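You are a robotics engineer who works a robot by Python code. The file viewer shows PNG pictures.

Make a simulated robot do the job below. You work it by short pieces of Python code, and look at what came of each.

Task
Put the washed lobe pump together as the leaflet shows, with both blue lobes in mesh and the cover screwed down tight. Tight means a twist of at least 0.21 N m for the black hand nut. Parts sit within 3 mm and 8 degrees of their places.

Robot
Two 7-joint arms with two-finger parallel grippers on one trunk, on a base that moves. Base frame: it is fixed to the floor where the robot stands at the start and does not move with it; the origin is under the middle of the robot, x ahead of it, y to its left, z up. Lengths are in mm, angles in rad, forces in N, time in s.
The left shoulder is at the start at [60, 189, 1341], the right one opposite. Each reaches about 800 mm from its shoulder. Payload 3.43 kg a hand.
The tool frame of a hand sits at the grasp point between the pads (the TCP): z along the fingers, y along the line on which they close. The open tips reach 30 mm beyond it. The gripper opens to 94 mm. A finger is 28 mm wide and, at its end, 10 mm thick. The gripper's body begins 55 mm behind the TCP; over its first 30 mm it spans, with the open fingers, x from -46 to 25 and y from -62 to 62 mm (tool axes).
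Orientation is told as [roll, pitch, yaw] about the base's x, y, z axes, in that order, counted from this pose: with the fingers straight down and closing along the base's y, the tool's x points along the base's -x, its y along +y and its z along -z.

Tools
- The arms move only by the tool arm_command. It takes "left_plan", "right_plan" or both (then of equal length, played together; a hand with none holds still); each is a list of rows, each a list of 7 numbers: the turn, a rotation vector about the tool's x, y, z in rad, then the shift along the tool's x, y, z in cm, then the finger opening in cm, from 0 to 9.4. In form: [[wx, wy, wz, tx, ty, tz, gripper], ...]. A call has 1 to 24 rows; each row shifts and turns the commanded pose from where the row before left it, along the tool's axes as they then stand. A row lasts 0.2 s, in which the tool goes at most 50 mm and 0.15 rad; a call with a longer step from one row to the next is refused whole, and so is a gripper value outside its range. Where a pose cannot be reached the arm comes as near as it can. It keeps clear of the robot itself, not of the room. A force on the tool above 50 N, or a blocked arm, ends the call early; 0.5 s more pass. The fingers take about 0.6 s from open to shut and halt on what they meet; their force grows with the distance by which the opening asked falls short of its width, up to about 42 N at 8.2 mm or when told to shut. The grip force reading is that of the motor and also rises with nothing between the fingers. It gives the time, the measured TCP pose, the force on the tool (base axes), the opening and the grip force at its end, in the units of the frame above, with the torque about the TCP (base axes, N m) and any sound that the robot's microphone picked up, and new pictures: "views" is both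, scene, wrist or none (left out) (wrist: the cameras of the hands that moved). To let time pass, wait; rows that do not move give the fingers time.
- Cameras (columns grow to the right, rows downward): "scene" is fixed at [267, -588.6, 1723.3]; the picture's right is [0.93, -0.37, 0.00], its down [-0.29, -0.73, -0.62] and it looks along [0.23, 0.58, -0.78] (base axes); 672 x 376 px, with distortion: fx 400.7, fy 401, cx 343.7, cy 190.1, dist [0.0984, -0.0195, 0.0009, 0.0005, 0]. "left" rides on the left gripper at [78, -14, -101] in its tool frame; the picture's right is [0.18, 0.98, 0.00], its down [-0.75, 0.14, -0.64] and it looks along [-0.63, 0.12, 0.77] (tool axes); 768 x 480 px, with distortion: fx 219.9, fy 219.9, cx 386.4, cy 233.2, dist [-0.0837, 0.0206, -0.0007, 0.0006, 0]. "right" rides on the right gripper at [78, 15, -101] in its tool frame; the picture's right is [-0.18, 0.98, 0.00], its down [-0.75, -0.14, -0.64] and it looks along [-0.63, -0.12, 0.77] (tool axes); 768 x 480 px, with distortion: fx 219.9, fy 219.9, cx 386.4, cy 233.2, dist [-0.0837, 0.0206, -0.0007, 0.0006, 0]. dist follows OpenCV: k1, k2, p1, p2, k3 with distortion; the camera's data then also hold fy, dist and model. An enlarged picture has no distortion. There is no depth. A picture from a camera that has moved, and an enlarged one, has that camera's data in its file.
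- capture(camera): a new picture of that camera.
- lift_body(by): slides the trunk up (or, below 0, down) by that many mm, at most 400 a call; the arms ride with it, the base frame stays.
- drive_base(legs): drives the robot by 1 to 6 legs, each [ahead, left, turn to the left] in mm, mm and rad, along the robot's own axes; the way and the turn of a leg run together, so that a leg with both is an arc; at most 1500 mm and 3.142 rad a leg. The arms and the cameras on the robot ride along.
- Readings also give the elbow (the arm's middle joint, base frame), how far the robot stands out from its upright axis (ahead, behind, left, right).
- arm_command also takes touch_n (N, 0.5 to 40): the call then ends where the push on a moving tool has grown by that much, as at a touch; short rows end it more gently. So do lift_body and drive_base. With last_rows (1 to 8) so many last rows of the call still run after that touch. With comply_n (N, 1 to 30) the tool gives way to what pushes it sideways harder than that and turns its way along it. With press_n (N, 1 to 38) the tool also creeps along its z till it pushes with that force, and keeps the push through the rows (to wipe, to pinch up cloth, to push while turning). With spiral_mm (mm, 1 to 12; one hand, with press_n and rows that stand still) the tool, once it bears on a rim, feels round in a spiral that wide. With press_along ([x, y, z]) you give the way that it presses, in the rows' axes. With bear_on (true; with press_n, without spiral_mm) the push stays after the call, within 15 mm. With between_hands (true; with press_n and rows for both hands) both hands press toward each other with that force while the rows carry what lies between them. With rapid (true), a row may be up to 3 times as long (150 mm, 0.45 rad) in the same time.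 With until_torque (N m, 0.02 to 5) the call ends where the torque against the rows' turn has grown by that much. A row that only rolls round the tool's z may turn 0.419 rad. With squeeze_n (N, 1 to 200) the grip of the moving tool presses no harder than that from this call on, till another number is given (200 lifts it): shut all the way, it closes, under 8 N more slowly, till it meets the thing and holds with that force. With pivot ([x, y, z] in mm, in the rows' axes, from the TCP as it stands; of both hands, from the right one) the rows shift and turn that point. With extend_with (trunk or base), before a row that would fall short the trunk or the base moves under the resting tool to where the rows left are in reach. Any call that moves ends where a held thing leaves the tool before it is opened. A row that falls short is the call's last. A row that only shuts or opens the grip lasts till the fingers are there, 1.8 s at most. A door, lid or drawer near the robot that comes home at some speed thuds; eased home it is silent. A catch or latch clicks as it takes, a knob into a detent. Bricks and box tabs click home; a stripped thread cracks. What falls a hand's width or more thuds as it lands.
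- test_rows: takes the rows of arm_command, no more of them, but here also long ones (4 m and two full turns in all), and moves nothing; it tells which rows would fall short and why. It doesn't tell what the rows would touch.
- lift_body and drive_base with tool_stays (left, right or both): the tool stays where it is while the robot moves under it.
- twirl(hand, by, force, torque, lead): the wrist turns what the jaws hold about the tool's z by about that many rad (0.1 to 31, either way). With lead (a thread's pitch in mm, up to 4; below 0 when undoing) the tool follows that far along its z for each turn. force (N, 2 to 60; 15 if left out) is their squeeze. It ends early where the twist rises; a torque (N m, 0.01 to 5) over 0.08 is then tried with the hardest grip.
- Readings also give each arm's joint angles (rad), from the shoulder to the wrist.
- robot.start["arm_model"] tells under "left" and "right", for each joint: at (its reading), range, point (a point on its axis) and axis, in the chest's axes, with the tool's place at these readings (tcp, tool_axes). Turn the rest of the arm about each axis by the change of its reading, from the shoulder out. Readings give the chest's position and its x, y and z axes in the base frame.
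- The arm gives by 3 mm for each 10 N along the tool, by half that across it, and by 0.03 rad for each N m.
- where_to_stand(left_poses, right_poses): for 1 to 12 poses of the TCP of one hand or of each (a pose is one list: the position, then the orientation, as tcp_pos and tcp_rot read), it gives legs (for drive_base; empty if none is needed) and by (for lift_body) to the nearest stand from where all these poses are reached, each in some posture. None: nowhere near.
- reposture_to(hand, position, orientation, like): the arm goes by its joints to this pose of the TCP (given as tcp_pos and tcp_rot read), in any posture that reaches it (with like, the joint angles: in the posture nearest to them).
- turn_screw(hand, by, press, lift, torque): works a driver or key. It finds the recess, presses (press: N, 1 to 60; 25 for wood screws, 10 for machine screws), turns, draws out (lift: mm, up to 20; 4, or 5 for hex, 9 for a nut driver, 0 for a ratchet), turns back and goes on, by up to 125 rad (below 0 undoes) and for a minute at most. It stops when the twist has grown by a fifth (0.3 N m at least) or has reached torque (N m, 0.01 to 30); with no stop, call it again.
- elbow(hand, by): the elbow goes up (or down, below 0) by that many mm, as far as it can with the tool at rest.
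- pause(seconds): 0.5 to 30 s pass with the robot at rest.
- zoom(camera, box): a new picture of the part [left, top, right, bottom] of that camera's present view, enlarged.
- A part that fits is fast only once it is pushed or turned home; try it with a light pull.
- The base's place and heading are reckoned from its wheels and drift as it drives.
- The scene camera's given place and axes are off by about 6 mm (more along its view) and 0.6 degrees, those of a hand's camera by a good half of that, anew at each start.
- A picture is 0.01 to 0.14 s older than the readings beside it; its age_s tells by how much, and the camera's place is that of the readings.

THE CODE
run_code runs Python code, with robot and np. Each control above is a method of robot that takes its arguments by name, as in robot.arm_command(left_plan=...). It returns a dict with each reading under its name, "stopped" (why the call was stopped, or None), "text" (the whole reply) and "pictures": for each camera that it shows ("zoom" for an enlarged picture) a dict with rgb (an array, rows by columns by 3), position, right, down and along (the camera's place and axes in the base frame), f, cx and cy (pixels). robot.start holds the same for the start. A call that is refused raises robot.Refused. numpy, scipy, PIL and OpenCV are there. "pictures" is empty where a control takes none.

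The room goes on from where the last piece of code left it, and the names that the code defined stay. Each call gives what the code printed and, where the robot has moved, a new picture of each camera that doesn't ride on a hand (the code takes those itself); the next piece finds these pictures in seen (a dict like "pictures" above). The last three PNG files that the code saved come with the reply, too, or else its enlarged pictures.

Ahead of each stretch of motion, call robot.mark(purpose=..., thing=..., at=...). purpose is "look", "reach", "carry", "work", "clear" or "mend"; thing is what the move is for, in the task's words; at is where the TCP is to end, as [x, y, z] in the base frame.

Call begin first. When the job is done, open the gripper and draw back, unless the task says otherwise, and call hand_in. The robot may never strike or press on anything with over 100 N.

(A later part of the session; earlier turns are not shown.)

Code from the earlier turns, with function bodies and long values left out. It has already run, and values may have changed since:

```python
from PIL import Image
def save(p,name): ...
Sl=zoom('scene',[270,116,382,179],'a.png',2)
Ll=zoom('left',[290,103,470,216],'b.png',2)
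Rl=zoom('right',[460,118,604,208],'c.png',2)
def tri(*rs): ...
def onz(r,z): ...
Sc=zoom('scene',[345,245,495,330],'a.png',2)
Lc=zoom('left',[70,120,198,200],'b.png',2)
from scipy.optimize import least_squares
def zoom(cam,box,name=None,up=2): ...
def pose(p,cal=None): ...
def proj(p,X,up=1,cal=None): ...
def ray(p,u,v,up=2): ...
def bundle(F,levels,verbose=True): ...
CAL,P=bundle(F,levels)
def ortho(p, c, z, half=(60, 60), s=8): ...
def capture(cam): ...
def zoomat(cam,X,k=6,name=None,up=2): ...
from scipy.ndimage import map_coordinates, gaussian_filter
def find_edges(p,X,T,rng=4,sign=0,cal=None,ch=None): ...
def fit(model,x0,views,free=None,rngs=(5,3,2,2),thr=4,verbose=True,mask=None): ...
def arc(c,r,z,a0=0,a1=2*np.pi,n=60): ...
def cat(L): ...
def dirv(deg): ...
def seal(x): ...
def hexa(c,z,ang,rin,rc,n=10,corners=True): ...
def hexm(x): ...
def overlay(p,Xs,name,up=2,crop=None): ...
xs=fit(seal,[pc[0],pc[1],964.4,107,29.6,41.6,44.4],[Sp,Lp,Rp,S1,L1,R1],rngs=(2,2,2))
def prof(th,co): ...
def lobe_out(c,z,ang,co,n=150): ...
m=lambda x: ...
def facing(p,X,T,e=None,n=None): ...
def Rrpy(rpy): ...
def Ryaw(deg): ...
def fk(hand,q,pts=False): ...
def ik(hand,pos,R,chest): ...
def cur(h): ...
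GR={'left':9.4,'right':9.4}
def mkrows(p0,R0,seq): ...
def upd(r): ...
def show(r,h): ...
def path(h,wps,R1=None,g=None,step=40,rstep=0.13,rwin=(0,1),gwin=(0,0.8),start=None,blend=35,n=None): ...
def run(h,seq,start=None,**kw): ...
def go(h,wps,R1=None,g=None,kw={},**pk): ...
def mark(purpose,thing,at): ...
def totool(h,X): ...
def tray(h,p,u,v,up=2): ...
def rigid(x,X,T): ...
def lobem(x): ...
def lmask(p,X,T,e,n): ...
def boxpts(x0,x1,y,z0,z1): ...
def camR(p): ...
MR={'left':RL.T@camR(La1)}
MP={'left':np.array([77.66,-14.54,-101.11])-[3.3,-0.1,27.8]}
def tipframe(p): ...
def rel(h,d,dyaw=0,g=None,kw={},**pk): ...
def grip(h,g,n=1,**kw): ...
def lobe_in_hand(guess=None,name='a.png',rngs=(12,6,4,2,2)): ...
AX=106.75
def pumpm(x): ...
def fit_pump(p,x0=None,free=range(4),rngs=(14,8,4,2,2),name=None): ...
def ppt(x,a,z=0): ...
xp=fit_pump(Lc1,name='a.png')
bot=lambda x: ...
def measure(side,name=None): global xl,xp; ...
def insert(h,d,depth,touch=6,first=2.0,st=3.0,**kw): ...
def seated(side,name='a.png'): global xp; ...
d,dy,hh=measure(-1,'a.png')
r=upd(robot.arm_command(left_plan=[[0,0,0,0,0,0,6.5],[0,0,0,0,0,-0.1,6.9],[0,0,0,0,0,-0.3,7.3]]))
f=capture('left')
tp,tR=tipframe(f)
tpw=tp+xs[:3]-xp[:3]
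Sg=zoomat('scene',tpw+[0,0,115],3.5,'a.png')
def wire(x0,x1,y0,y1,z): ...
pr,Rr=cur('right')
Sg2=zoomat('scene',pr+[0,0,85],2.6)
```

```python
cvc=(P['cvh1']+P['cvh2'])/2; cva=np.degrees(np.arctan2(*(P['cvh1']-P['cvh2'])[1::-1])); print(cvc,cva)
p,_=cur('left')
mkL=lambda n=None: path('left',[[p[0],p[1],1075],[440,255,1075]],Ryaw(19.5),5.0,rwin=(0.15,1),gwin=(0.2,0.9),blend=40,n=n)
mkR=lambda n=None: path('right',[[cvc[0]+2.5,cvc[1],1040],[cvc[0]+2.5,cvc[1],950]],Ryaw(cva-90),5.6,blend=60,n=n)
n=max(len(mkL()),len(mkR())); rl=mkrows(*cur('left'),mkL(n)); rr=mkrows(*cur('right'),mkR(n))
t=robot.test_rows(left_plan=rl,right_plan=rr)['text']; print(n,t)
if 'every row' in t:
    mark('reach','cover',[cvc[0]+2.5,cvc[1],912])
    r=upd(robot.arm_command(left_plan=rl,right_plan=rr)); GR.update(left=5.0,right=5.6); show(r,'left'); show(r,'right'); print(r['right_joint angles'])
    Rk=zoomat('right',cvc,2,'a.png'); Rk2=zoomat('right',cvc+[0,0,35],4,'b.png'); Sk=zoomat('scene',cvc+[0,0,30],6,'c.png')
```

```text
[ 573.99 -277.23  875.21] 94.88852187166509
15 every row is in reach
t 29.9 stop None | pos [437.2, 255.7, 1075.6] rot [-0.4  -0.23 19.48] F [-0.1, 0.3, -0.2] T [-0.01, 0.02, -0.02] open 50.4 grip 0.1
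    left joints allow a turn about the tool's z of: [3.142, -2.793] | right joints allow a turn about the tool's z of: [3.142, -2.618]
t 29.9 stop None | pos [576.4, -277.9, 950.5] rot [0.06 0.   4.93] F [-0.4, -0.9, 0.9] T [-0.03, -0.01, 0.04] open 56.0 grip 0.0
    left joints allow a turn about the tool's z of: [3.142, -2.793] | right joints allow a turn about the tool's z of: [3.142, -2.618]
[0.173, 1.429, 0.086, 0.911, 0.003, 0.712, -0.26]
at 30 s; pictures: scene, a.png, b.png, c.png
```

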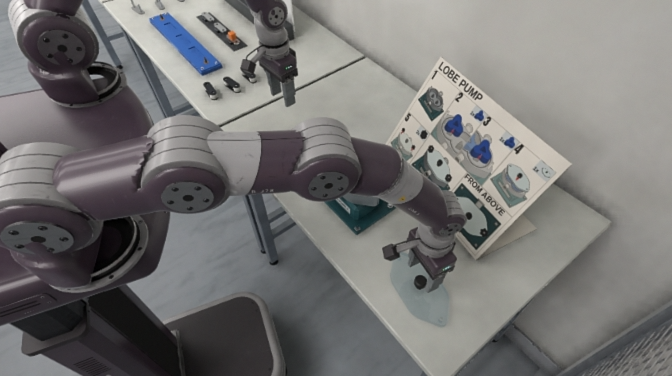

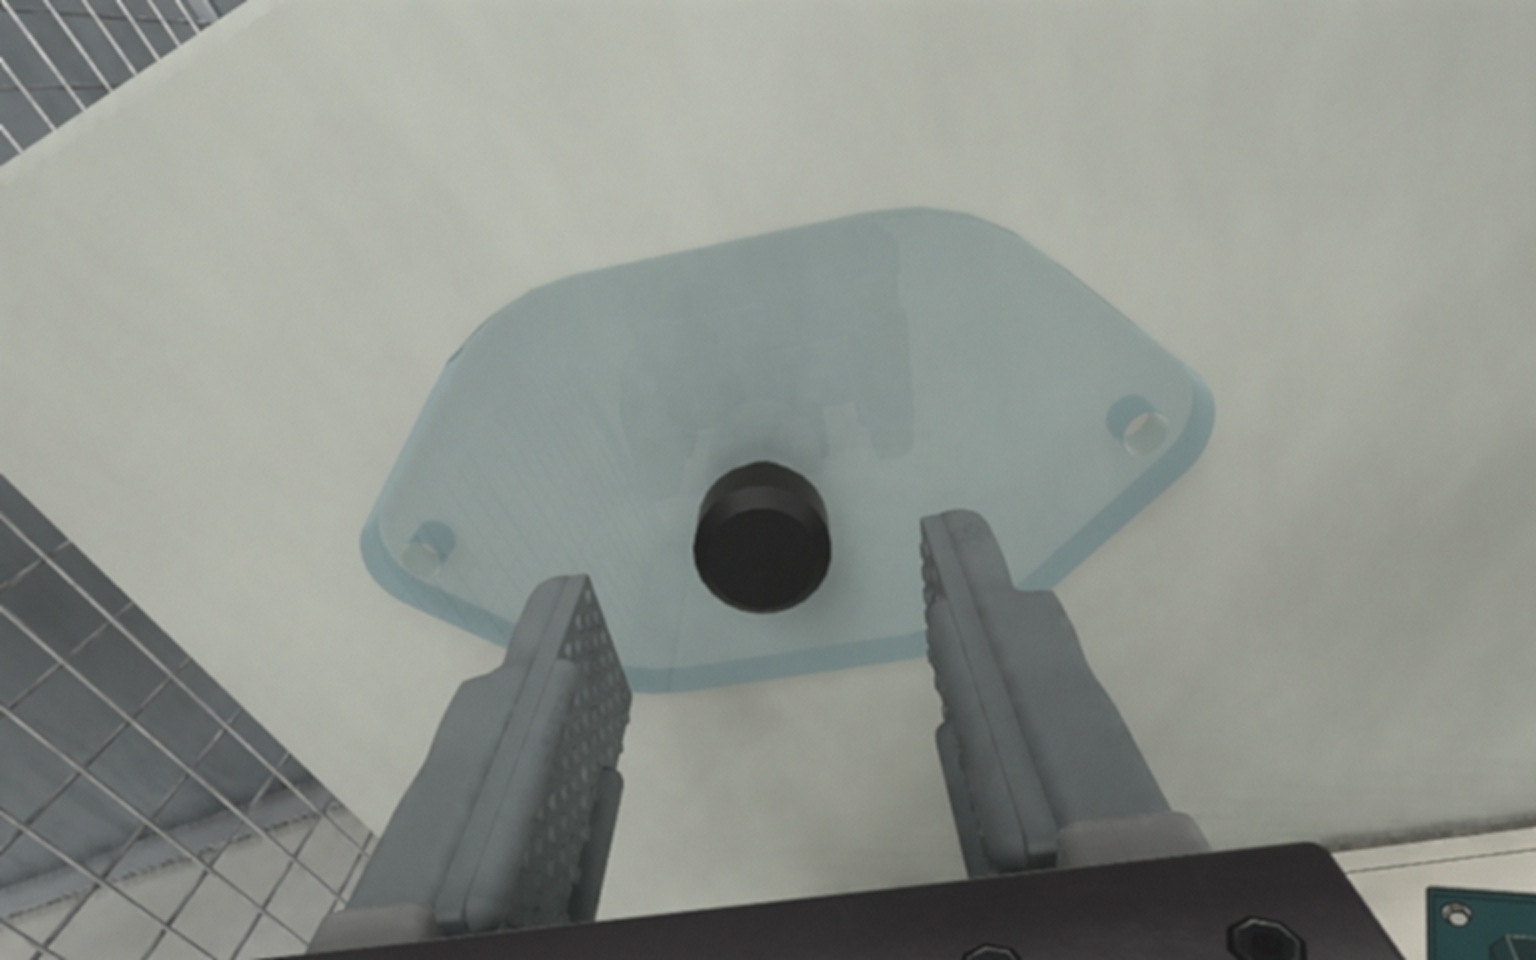

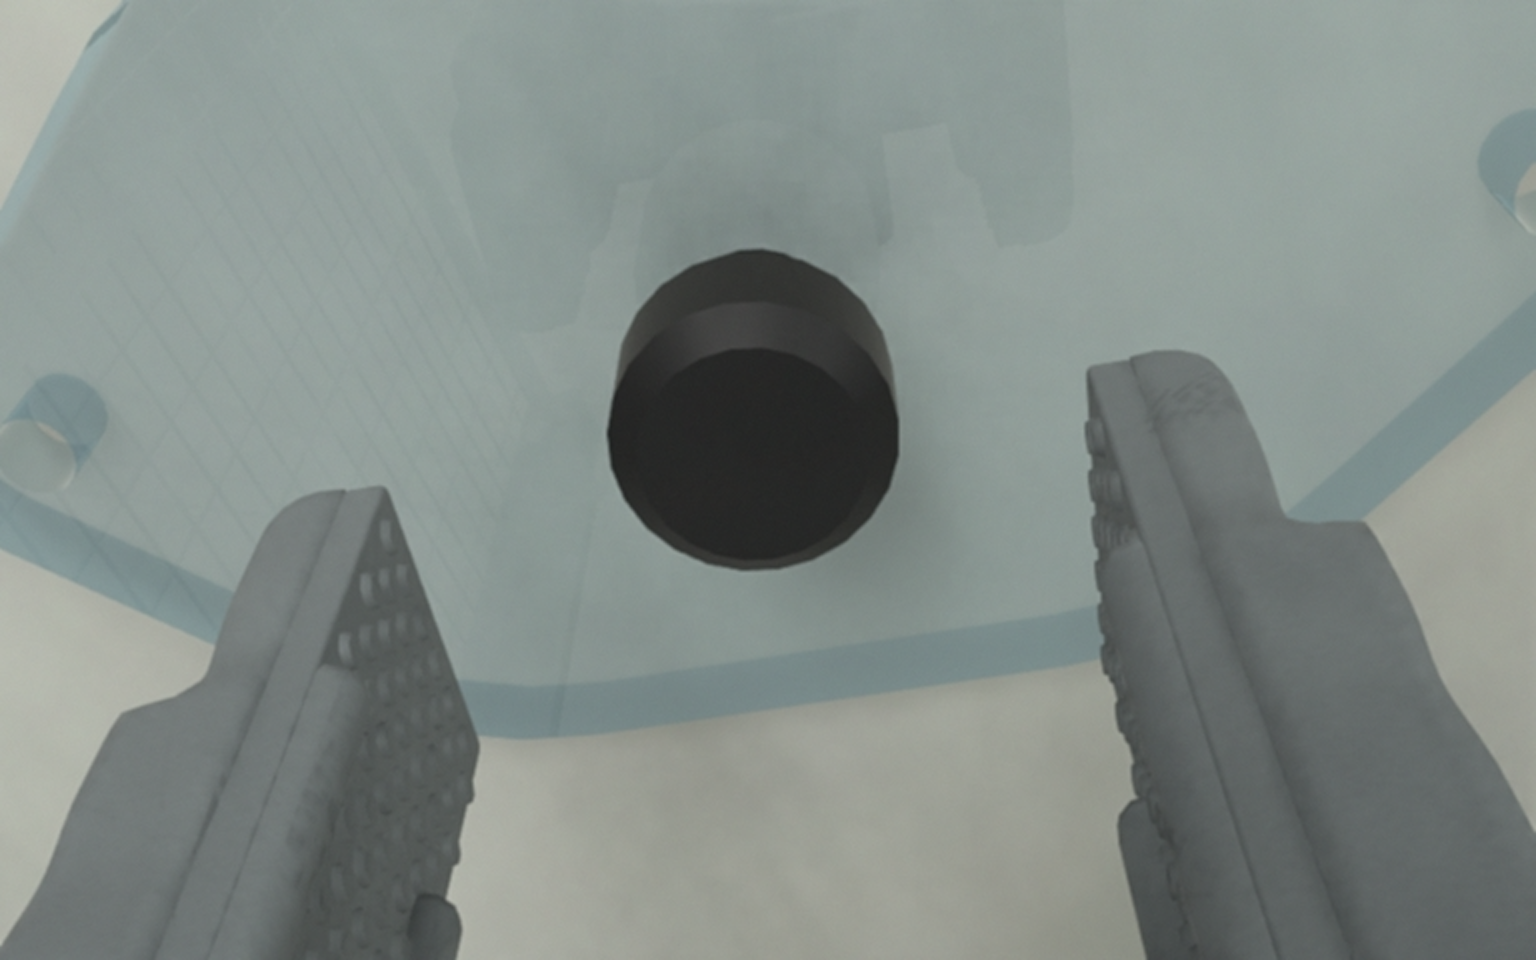

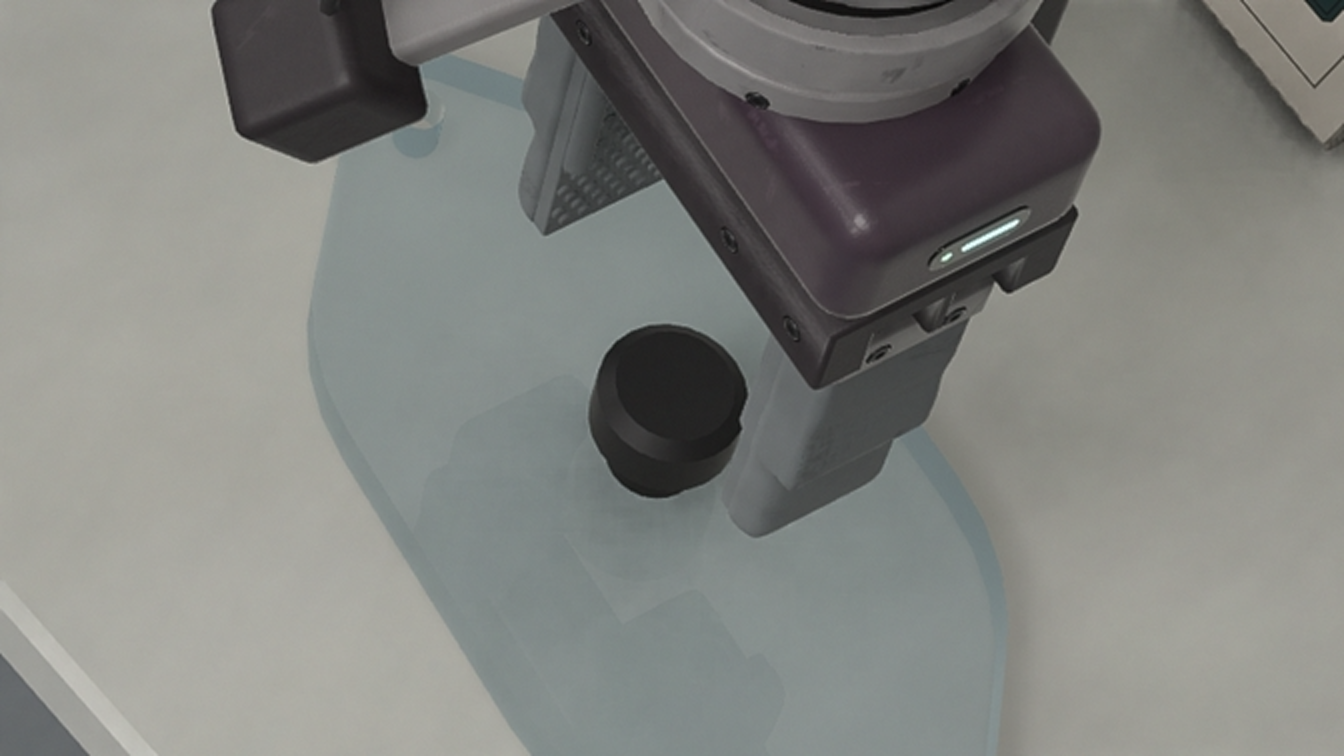

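```python
def cover_par(x): # cx,cy,zbottom,ang, half, rhole, thick
    L=[]
    for s in (1,-1):
        for z in (0,x[6]): L.append(arc(x[:2]+s*x[4]*dirv(x[3]),x[5],x[2]+z,n=40))
    return cat(L)
xc=fit(cover_par,[cvc[0],cvc[1],863.6,cva,82.85,4.8,11.7],[Sc,Lc],rngs=(3,2,2),thr=2)
kn=fit(lambda x: cat([arc(xc[:2],x[0],x[1]),arc(xc[:2],x[0],x[2]),arc(xc[:2],x[3],x[4])]),[15,889,901,12,904],[Sc,Lc],rngs=(4,3,2,2),thr=2)
print(xc,kn)
_CM=cat([cover_par(np.r_[0,0,0,0,xc[4:]]),arc([0,0],kn[0],kn[1]-xc[2],0.3,2.8,20),arc([0,0],kn[0],kn[2]-xc[2],n=40)])
def coverm(x): return rigid(x,*_CM)
def coverviews(x,cam='right',k=6): return [zoomat(cam,ppt(x,a,z),k) for a,z in((xc[4],0),(-xc[4],0),(0,30))]
x0=np.r_[xc[:4],0,0]; V=coverviews(x0)
xk=fit(coverm,x0,[Rk],free=range(4),rngs=(8,5,3,2),thr=2); xk=fit(coverm,xk,V,free=range(4),rngs=(5,3,2),thr=1.5)
pr,Rr=cur('right'); MR['right']=Rr.T@camR(Rk2); print('cam in tool',totool('right',Rk2['position']))
def resf(x):
    C=np.array([[13.65,-29,0],[-13.65,-29,0],[13.65,29,0]])+x
    return (proj(Rk2,C@Rr.T+Rk2['position'],2)-[[384,487],[479,746],[1088,369]]).ravel()
s=least_squares(resf,[-78,-14,130]); print(s.x,s.fun)
Rk2['dpos']=xc[:3]-xk[:3]; X,e=tri(ray(Rk2,1088,369),ray(Sk,545,235)); print((X-Rk2['dpos']-Rk2['position'])@Rr-[13.65,29,0],e); del Rk2['dpos']
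MP['right']=-s.x; tp,tR=tipframe(Rk2); print('cover in tip frame',(xk[:3]-tp)@tR)
Image.fromarray(np.hstack([overlay(p,[coverm(xk)[0]],None,1) for p in V[:2]])).save('a.png'); overlay(Lc,[coverm(x0)[0]],'b.png');
```

```text
[ 573.92 -277.24  863.24   94.84   82.73    4.52   11.88] n [160, 140] med 0.21
[ 13.91 889.21 901.1   10.96 904.12] n [149, 154] med 0.21
[ 573.92 -277.24  863.24   94.84   82.73    4.52   11.88] [ 13.91 889.21 901.1   10.96 904.12]
[ 573.32 -278.84  863.88   94.89    0.      0.  ] n [219] med 0.26
[ 573.37 -278.73  864.09   94.91    0.      0.  ] n [77, 79, 59] med 0.34
cam in tool [  76.81   14.95 -101.19]
[-75.06 -15.33 128.34] [ 0.46 -0.49 -0.49  0.35 -0.02  0.17]
[-74.8  -15.38 127.53] [0.13778949389892517, 0.13778949389903195]
cover in tip frame [ 1.34 -0.28 59.26]
at 30 s; pictures: a.png, b.png
```

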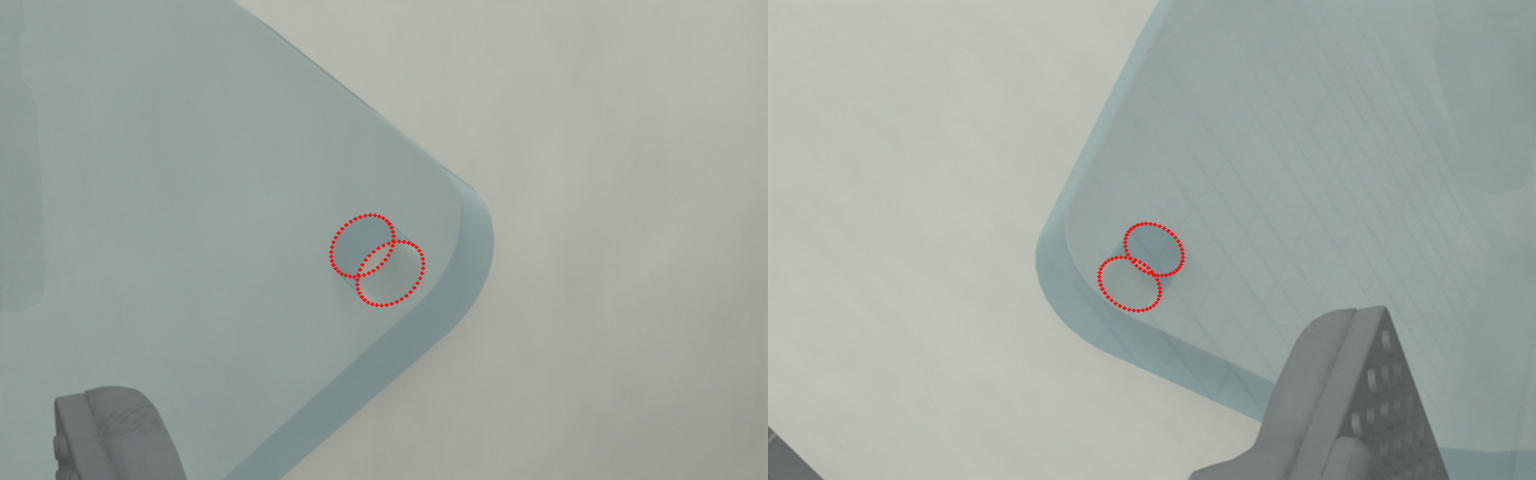

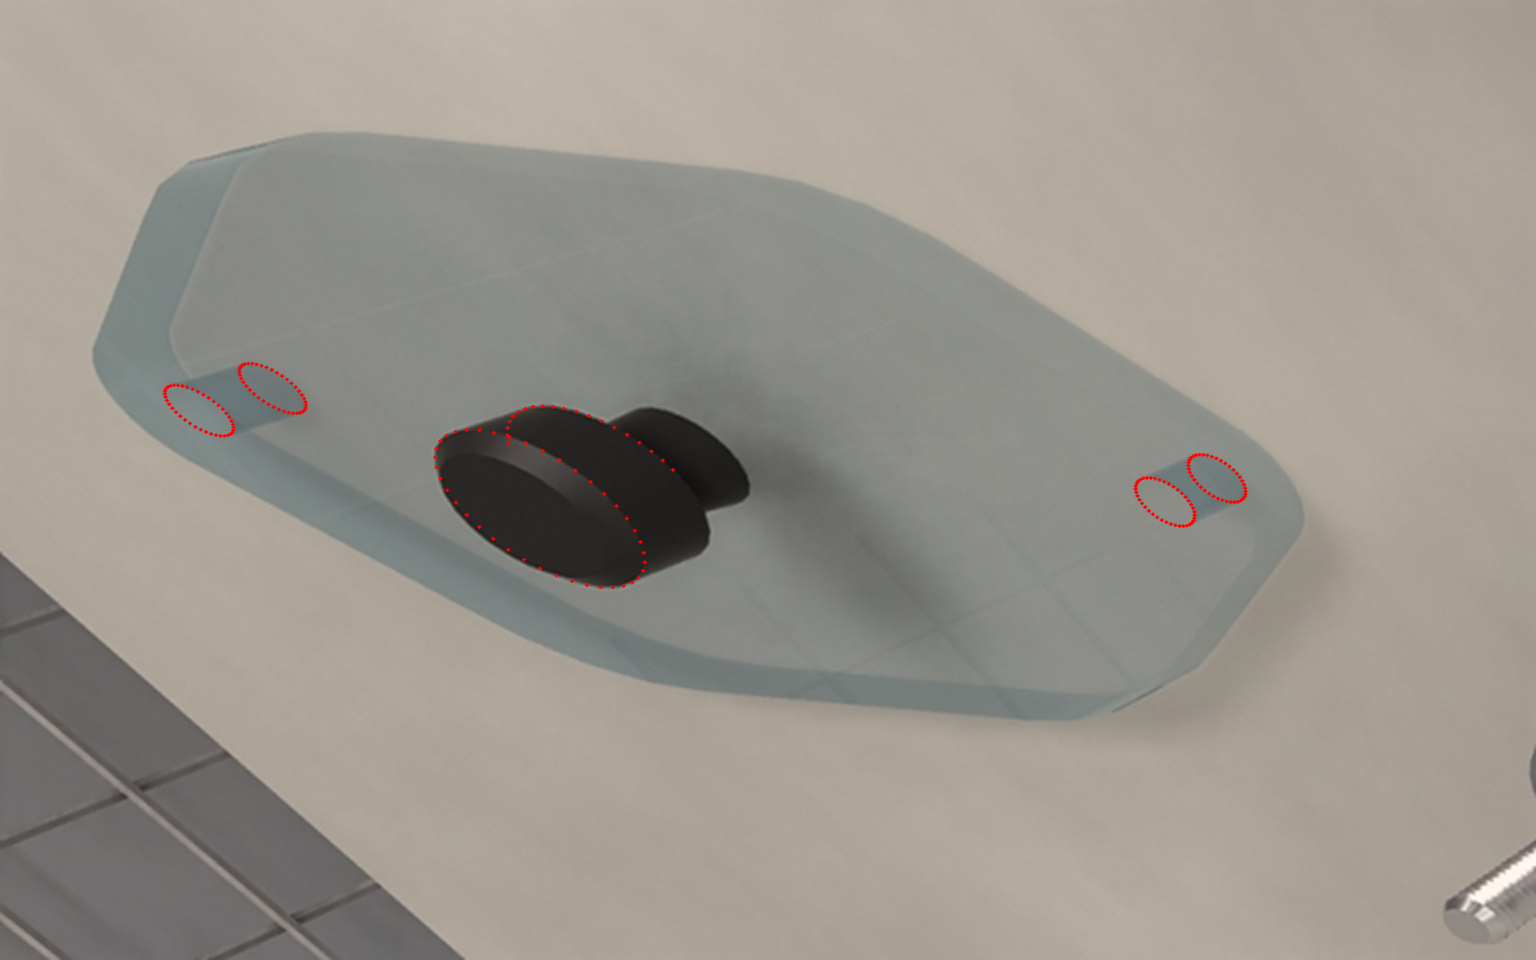

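```python
d=xk[:3]+[0,0,19]-tp
p,R=cur('right'); mark('reach','cover',p+d)
seq=path('right',[p+d],g=4.0,step=15,gwin=(0.3,1)); seq.append((p+d,R,0))
r=run('right',seq,squeeze_n=32)
def cover_in_hand(g,name=None,rngs=(8,5,3,2)):
    f=capture('right'); tp,tR=tipframe(f)
    x=np.r_[tp+tR@g[:3],np.degrees(np.arctan2(tR[1,1],tR[0,1]))+g[3],0,0]
    p=zoomat('right',x[:3],1.8,name); x=fit(coverm,x,[p],free=range(4),rngs=rngs,thr=2)
    V=coverviews(x); x=fit(coverm,x,V,rngs=(6,4,3,2),thr=1.5)
    g=np.r_[(x[:3]-tp)@tR,x[3]-np.degrees(np.arctan2(tR[1,1],tR[0,1]))]; print('cover in hand',g)
    return x,g,p,V
xk,cin,_,V=cover_in_hand(np.array([0,0,19,0.]),'a.png')
if 24<r['right_opening']<30:
    p,R=cur('right'); tC=np.r_[xs[:2]+p[:2]-xc[:2],p[2]+(999.4+10-xc[2])]
    seq=path('right',[[p[0],p[1],1078],[tC[0],tC[1],1078],tC],Ryaw(AX-90-cin[3]),rwin=(0.1,0.8),blend=70)
    t=robot.test_rows(right_plan=mkrows(p,R,seq))['text']; print(len(seq),t,tC)
    if 'every row' in t:
        mark('carry','cover',tC); r=run('right',seq); print(r['right_joint angles'])
        xk,cin2,Rv,V=cover_in_hand(cin,'a.png',rngs=(3,2))
        Image.fromarray(np.hstack([p['rgb'] for p in V[:2]])).save('b.png')
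        Lv=zoomat('left',[509.6,102.4,995],6,'c.png')
```

```text
t 31.8 stop None | pos [574.3, -279.1, 908.7] rot [0.   0.06 4.87] F [0.6, 0.1, -0.6] T [0.0, 0.0, 0.0] open 27.5 grip 29.3
    right joints allow a turn about the tool's z of: [3.142, -2.618]
[ 574.61 -280.19  863.51   94.8     0.      0.  ] n [214] med 0.28
[ 574.69 -280.19  863.57   94.87    0.13    0.06] n [78, 79, 54] med 0.33
cover in hand [-1.48  0.18 19.21  0.01]
14 every row is in reach [ 533.89   20.92 1054.86]
t 35.4 stop None | pos [532.7, 21.2, 1055.7] rot [ 0.   -0.11 16.62] F [-0.2, -0.5, -1.9] T [0.0, 0.0, -0.04] open 27.3 grip 28.9
    right joints allow a turn about the tool's z of: [2.793, -3.142]
[-0.419, 1.086, 0.157, 1.138, -0.002, 0.757, 0.129]
[ 531.42   20.22 1008.85  106.41    0.      0.  ] n [200] med 0.34
[ 531.62   20.3  1008.9   106.47    0.22   -0.16] n [79, 70, 55] med 0.31
cover in hand [-1.49  0.19 19.21  0.  ]
at 35 s; pictures: scene, a.png, b.png, c.png
```

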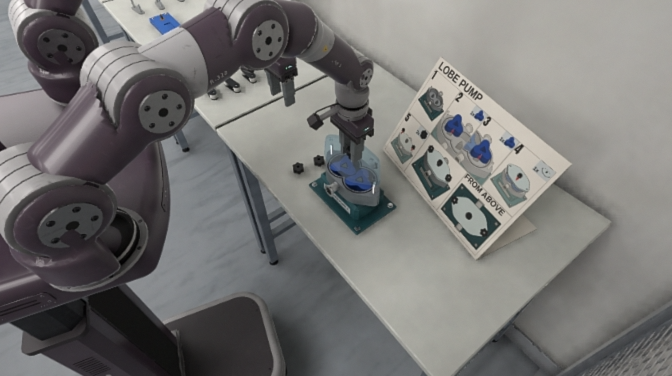

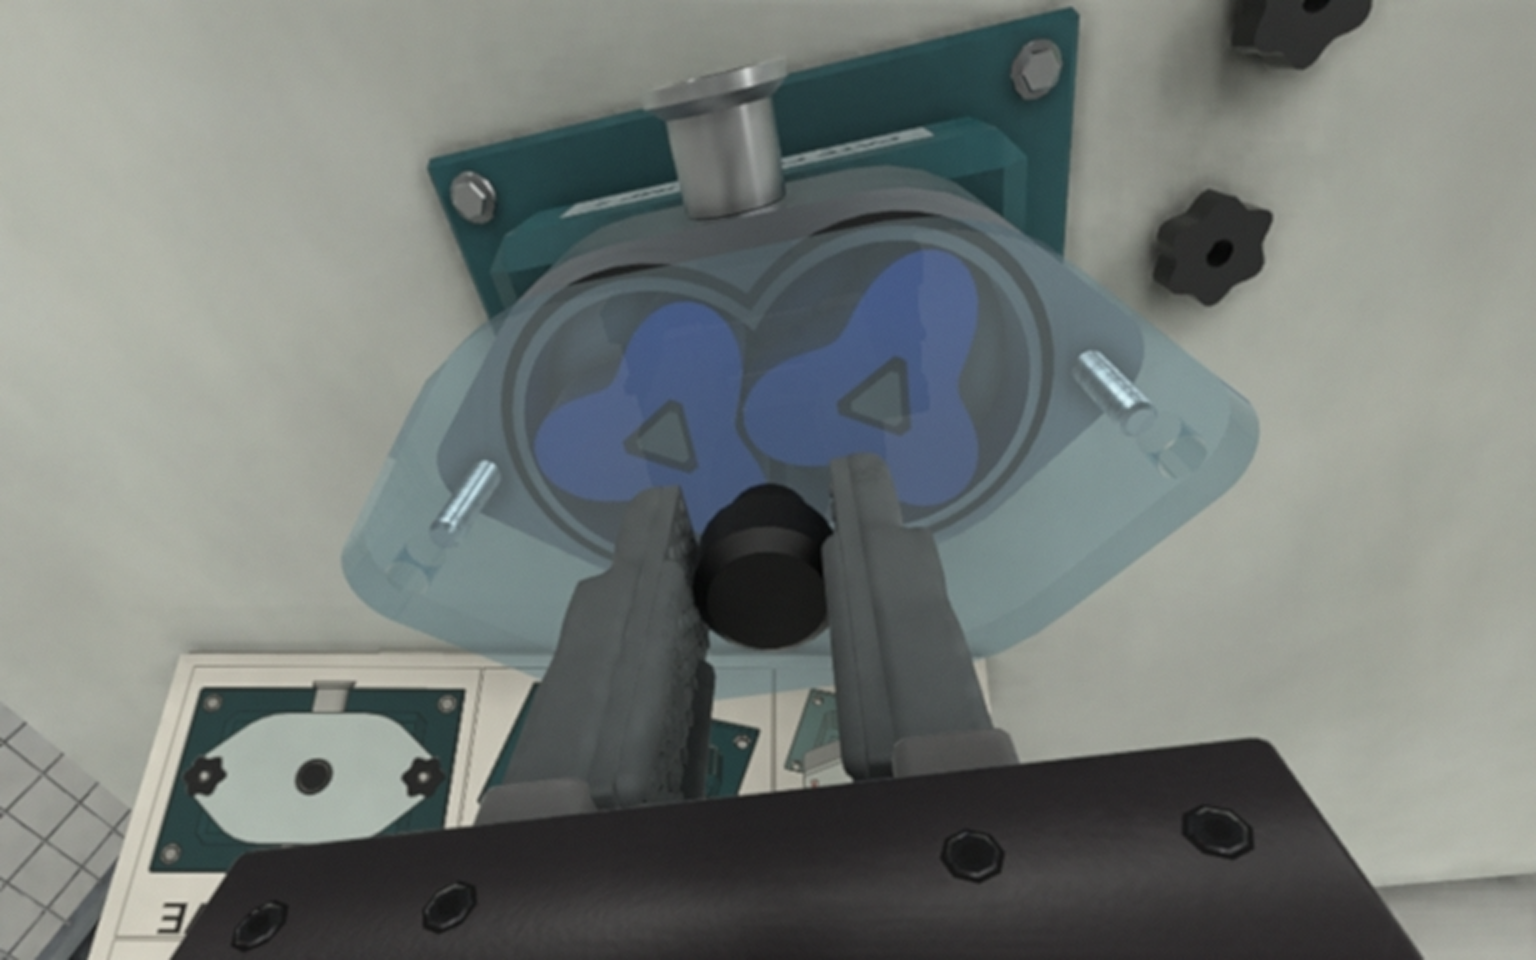

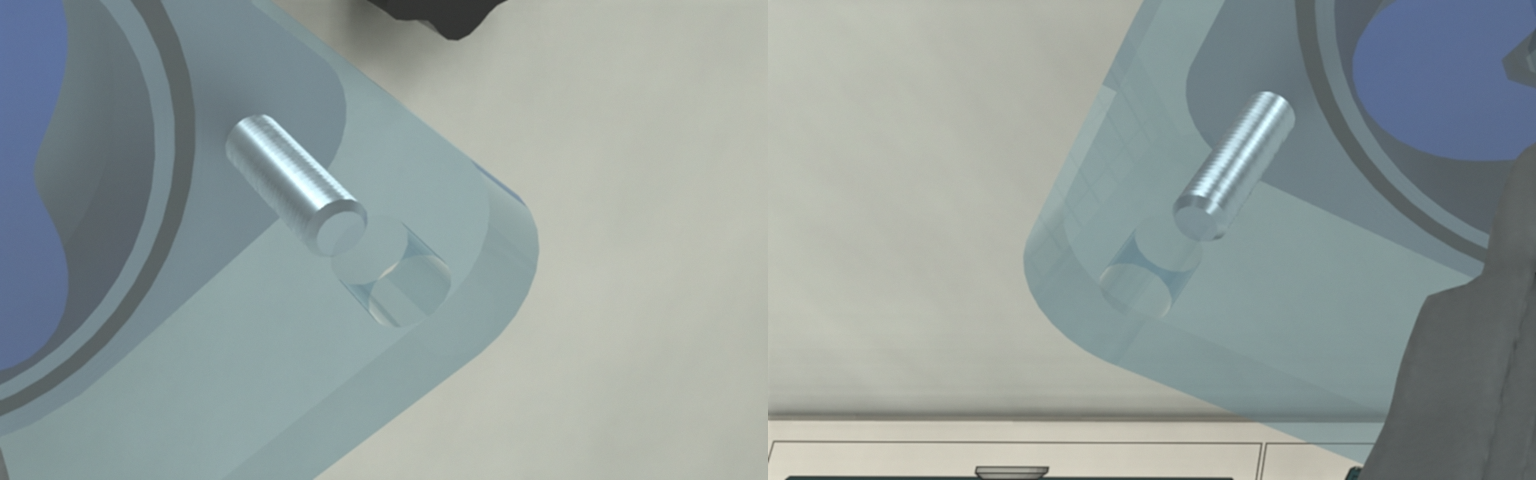

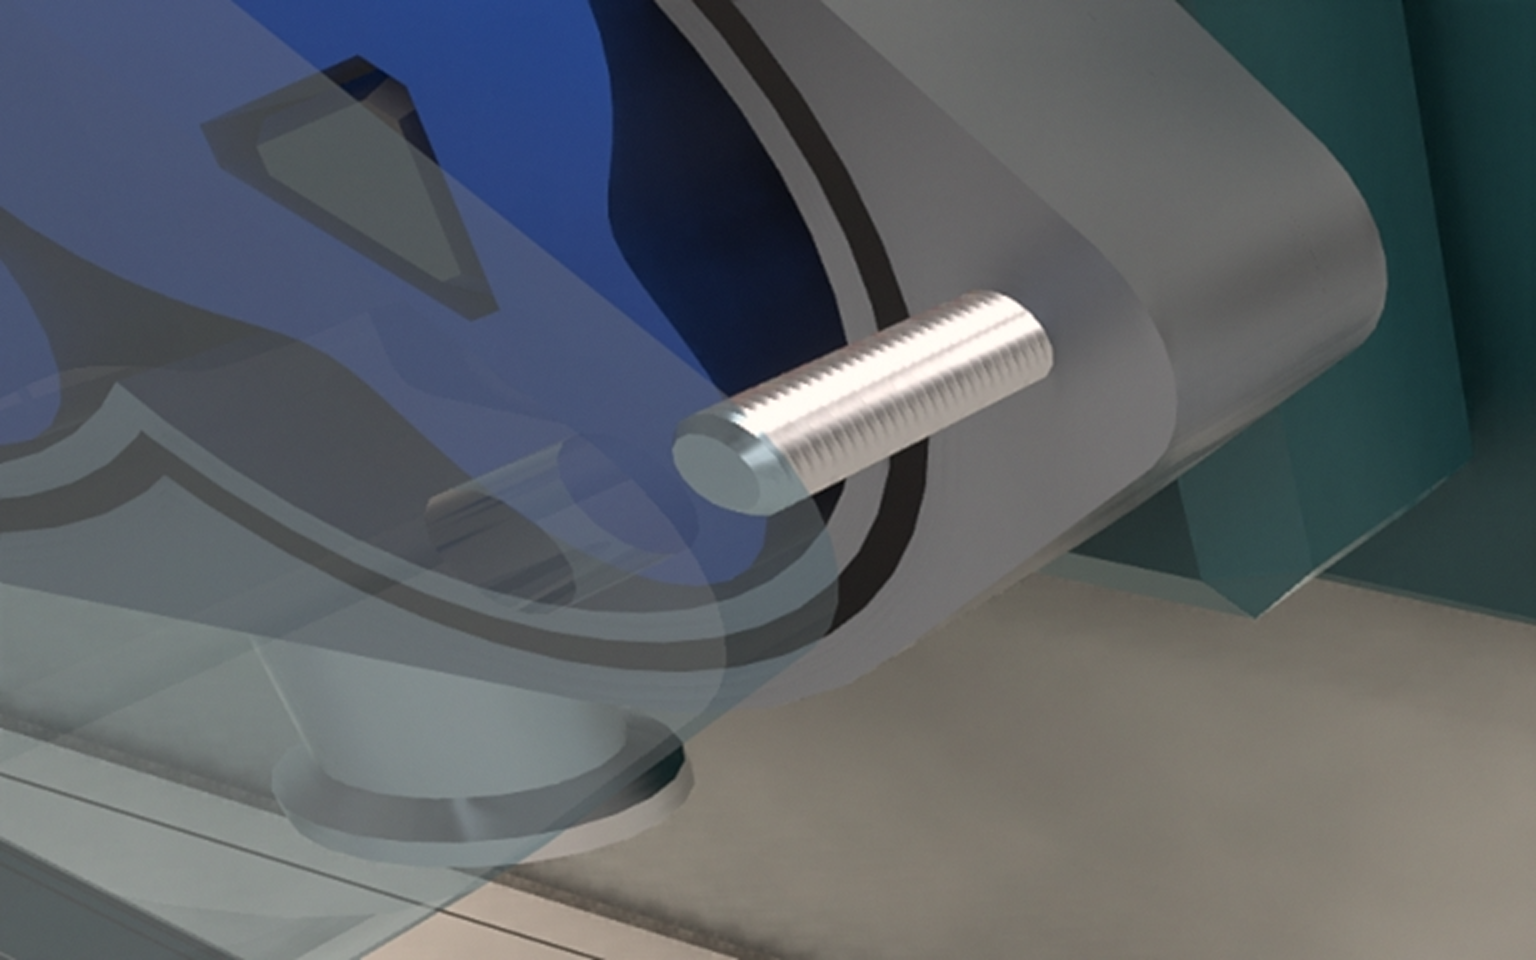

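```python
def cover_err(name=None):
    global xpr
    f=capture('right'); tp,tR=tipframe(f)
    c=tp+tR@cin2[:3]; a=np.degrees(np.arctan2(tR[1,1],tR[0,1]))+cin2[3]
    p=zoomat('right',xpr[:3],2.4); p['glass']=True
    xpr=fit_pump(p,xpr,rngs=(10,6,3,2,2),name=name)
    d=xpr[:3]-c; print('pump - cover',d,'yaw',round(xpr[3]-a,2)); return d,xpr[3]-a
xpr=np.r_[xs[:4],0,0]
d,dy=cover_err('a.png')
stud=lambda x: cat([arc(xpr[:2]+s*x[0]*dirv(xpr[3])+x[3:5],x[1],xpr[2]+x[2],n=30) for s in(1,-1)])
st=fit(stud,[82.73,2.8,35,0,0],V[:2],free=[1,2,3,4],rngs=(3,2,2),thr=2)
Image.fromarray(np.hstack([overlay(p,[coverm(xk)[0],stud(st)[0]],None,1) for p in V[:2]])).save('b.png')
# thread pitch
Lv['glass']=True; xq=fit_pump(Lv,free=[0,1,2],rngs=(16,8,4,2,2))
zz=np.arange(3,31,0.02); o,_=pose(Lv); s0=ppt(xq,82.73); a0=np.degrees(np.arctan2(*(o-s0)[1::-1]))
for da in (-30,0,30):
    X=s0+np.c_[np.tile(4*dirv(a0+da),(len(zz),1)),zz]; uv=proj(Lv,X); g=map_coordinates(Lv['rgb'].mean(2),[uv[:,1],uv[:,0]],order=1); g-=gaussian_filter(g,60)
    ps=np.arange(0.6,3,0.005); print('pitch',ps[np.argmax([abs((g*np.exp(2j*np.pi*zz/q)).sum()) for q in ps])])
```

```text
pump [533.24  20.81 964.35 106.63   0.     0.  ] n 247 med 0.09
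pump - cover [  1.61   0.51 -44.55] yaw 0.17
[82.73  2.96 36.04 -0.   -0.  ] n [30, 30] med 0.32
pump [531.29  21.15 963.21 106.77   0.     0.  ] n 106 med 0.2
pitch 1.2500000000000004
pitch 1.2700000000000005
pitch 1.5050000000000008
at 35 s; pictures: a.png, b.png
```

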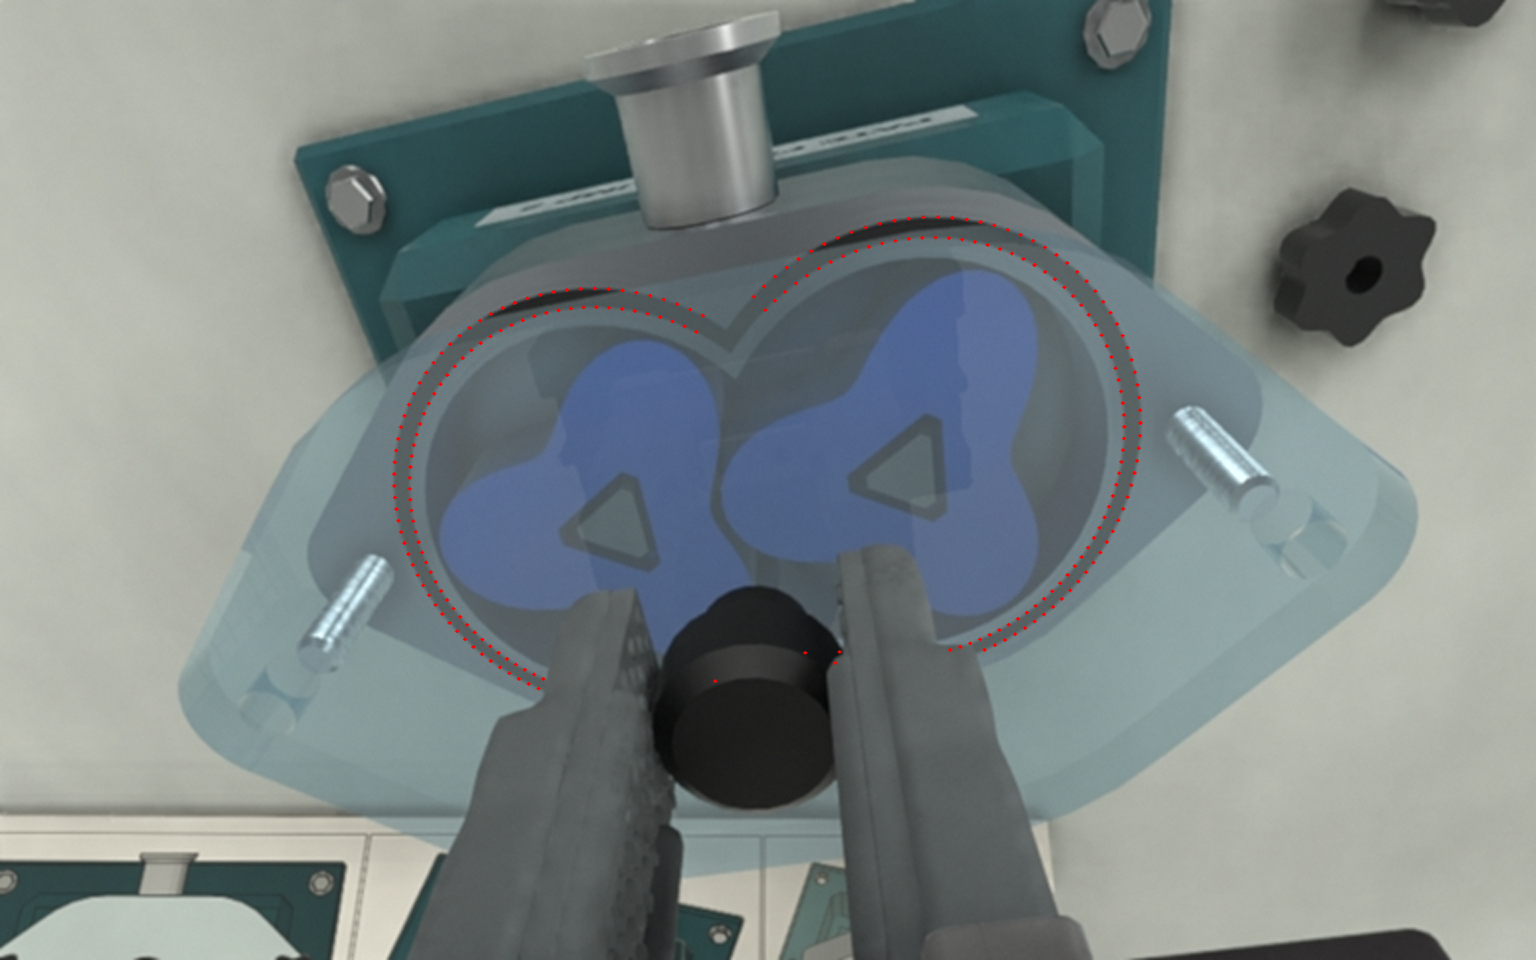

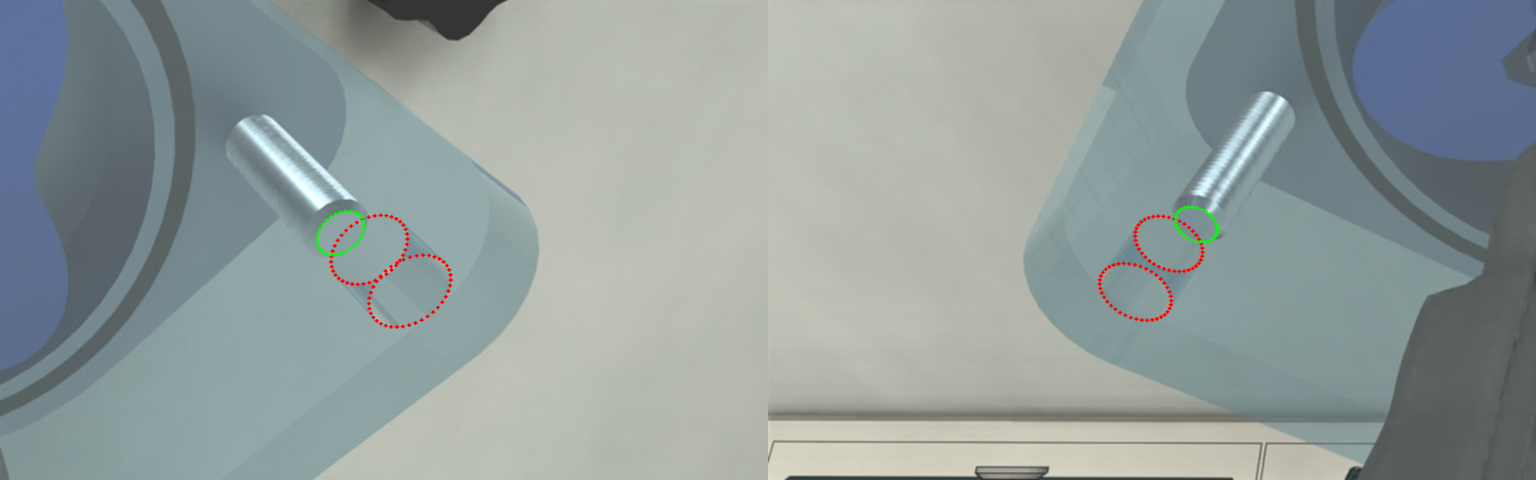

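```python
mark('carry','cover',cur('right')[0]+d)
r=rel('right',[d[0]*.85,d[1]*.85,-6.0],dy)
d,dy=cover_err()
if np.hypot(*d[:2])<1.8 and abs(dy)<0.4:
    r=insert('right',d*0.7,-d[2]+2.5,touch=6,first=0.8,st=3.5)
    d,dy=cover_err(); xk,c3,Rv,V=cover_in_hand(cin2,'a.png',rngs=(3,2)); zoomat('scene',np.r_[xs[:2],974],6,'b.png')
```

```text
t 36.2 stop None | pos [533.5, 23.2, 1049.5] rot [-0.06  0.11 17.19] F [0.0, -0.9, -1.8] T [0.01, -0.01, 0.0] open 27.3 grip 29.2
    right joints allow a turn about the tool's z of: [2.793, -3.142]
pump [533.09  21.03 963.44 106.77   0.     0.  ] n 244 med 0.08
pump - cover [  0.64  -0.21 -38.98] yaw -0.35
t 39.6 stop stopped in row 13 (right hand): the force on the tool changed by as much as was asked; the commanded pose now lies on the row's line, as far along as the tool got | pos [535.1, 21.5, 1011.1] rot [ 0.06  0.11 16.96] F [-2.0, 0.7, -2.1] T [0.06, 0.07, -0.12] open 27.3 grip 29.2
    right joints allow a turn about the tool's z of: [2.793, -3.142] | stopped in row 13 (right hand): the force on the tool changed by as much as was asked; the commanded pose now lies on the row's line, as far along as the tool got
pump [533.6   20.13 962.7  106.66   0.     0.  ] n 237 med 0.1
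pump - cover [-0.82 -0.22 -0.27] yaw -0.07
[534.12  20.32 963.27 106.74   0.     0.  ] n [219] med 0.9
[534.4   20.35 962.94 106.7    0.06   0.23] n [72, 75, 57] med 0.56
cover in hand [-1.49  0.2  19.24 -0.03]
at 40 s; pictures: scene, a.png, b.png
```

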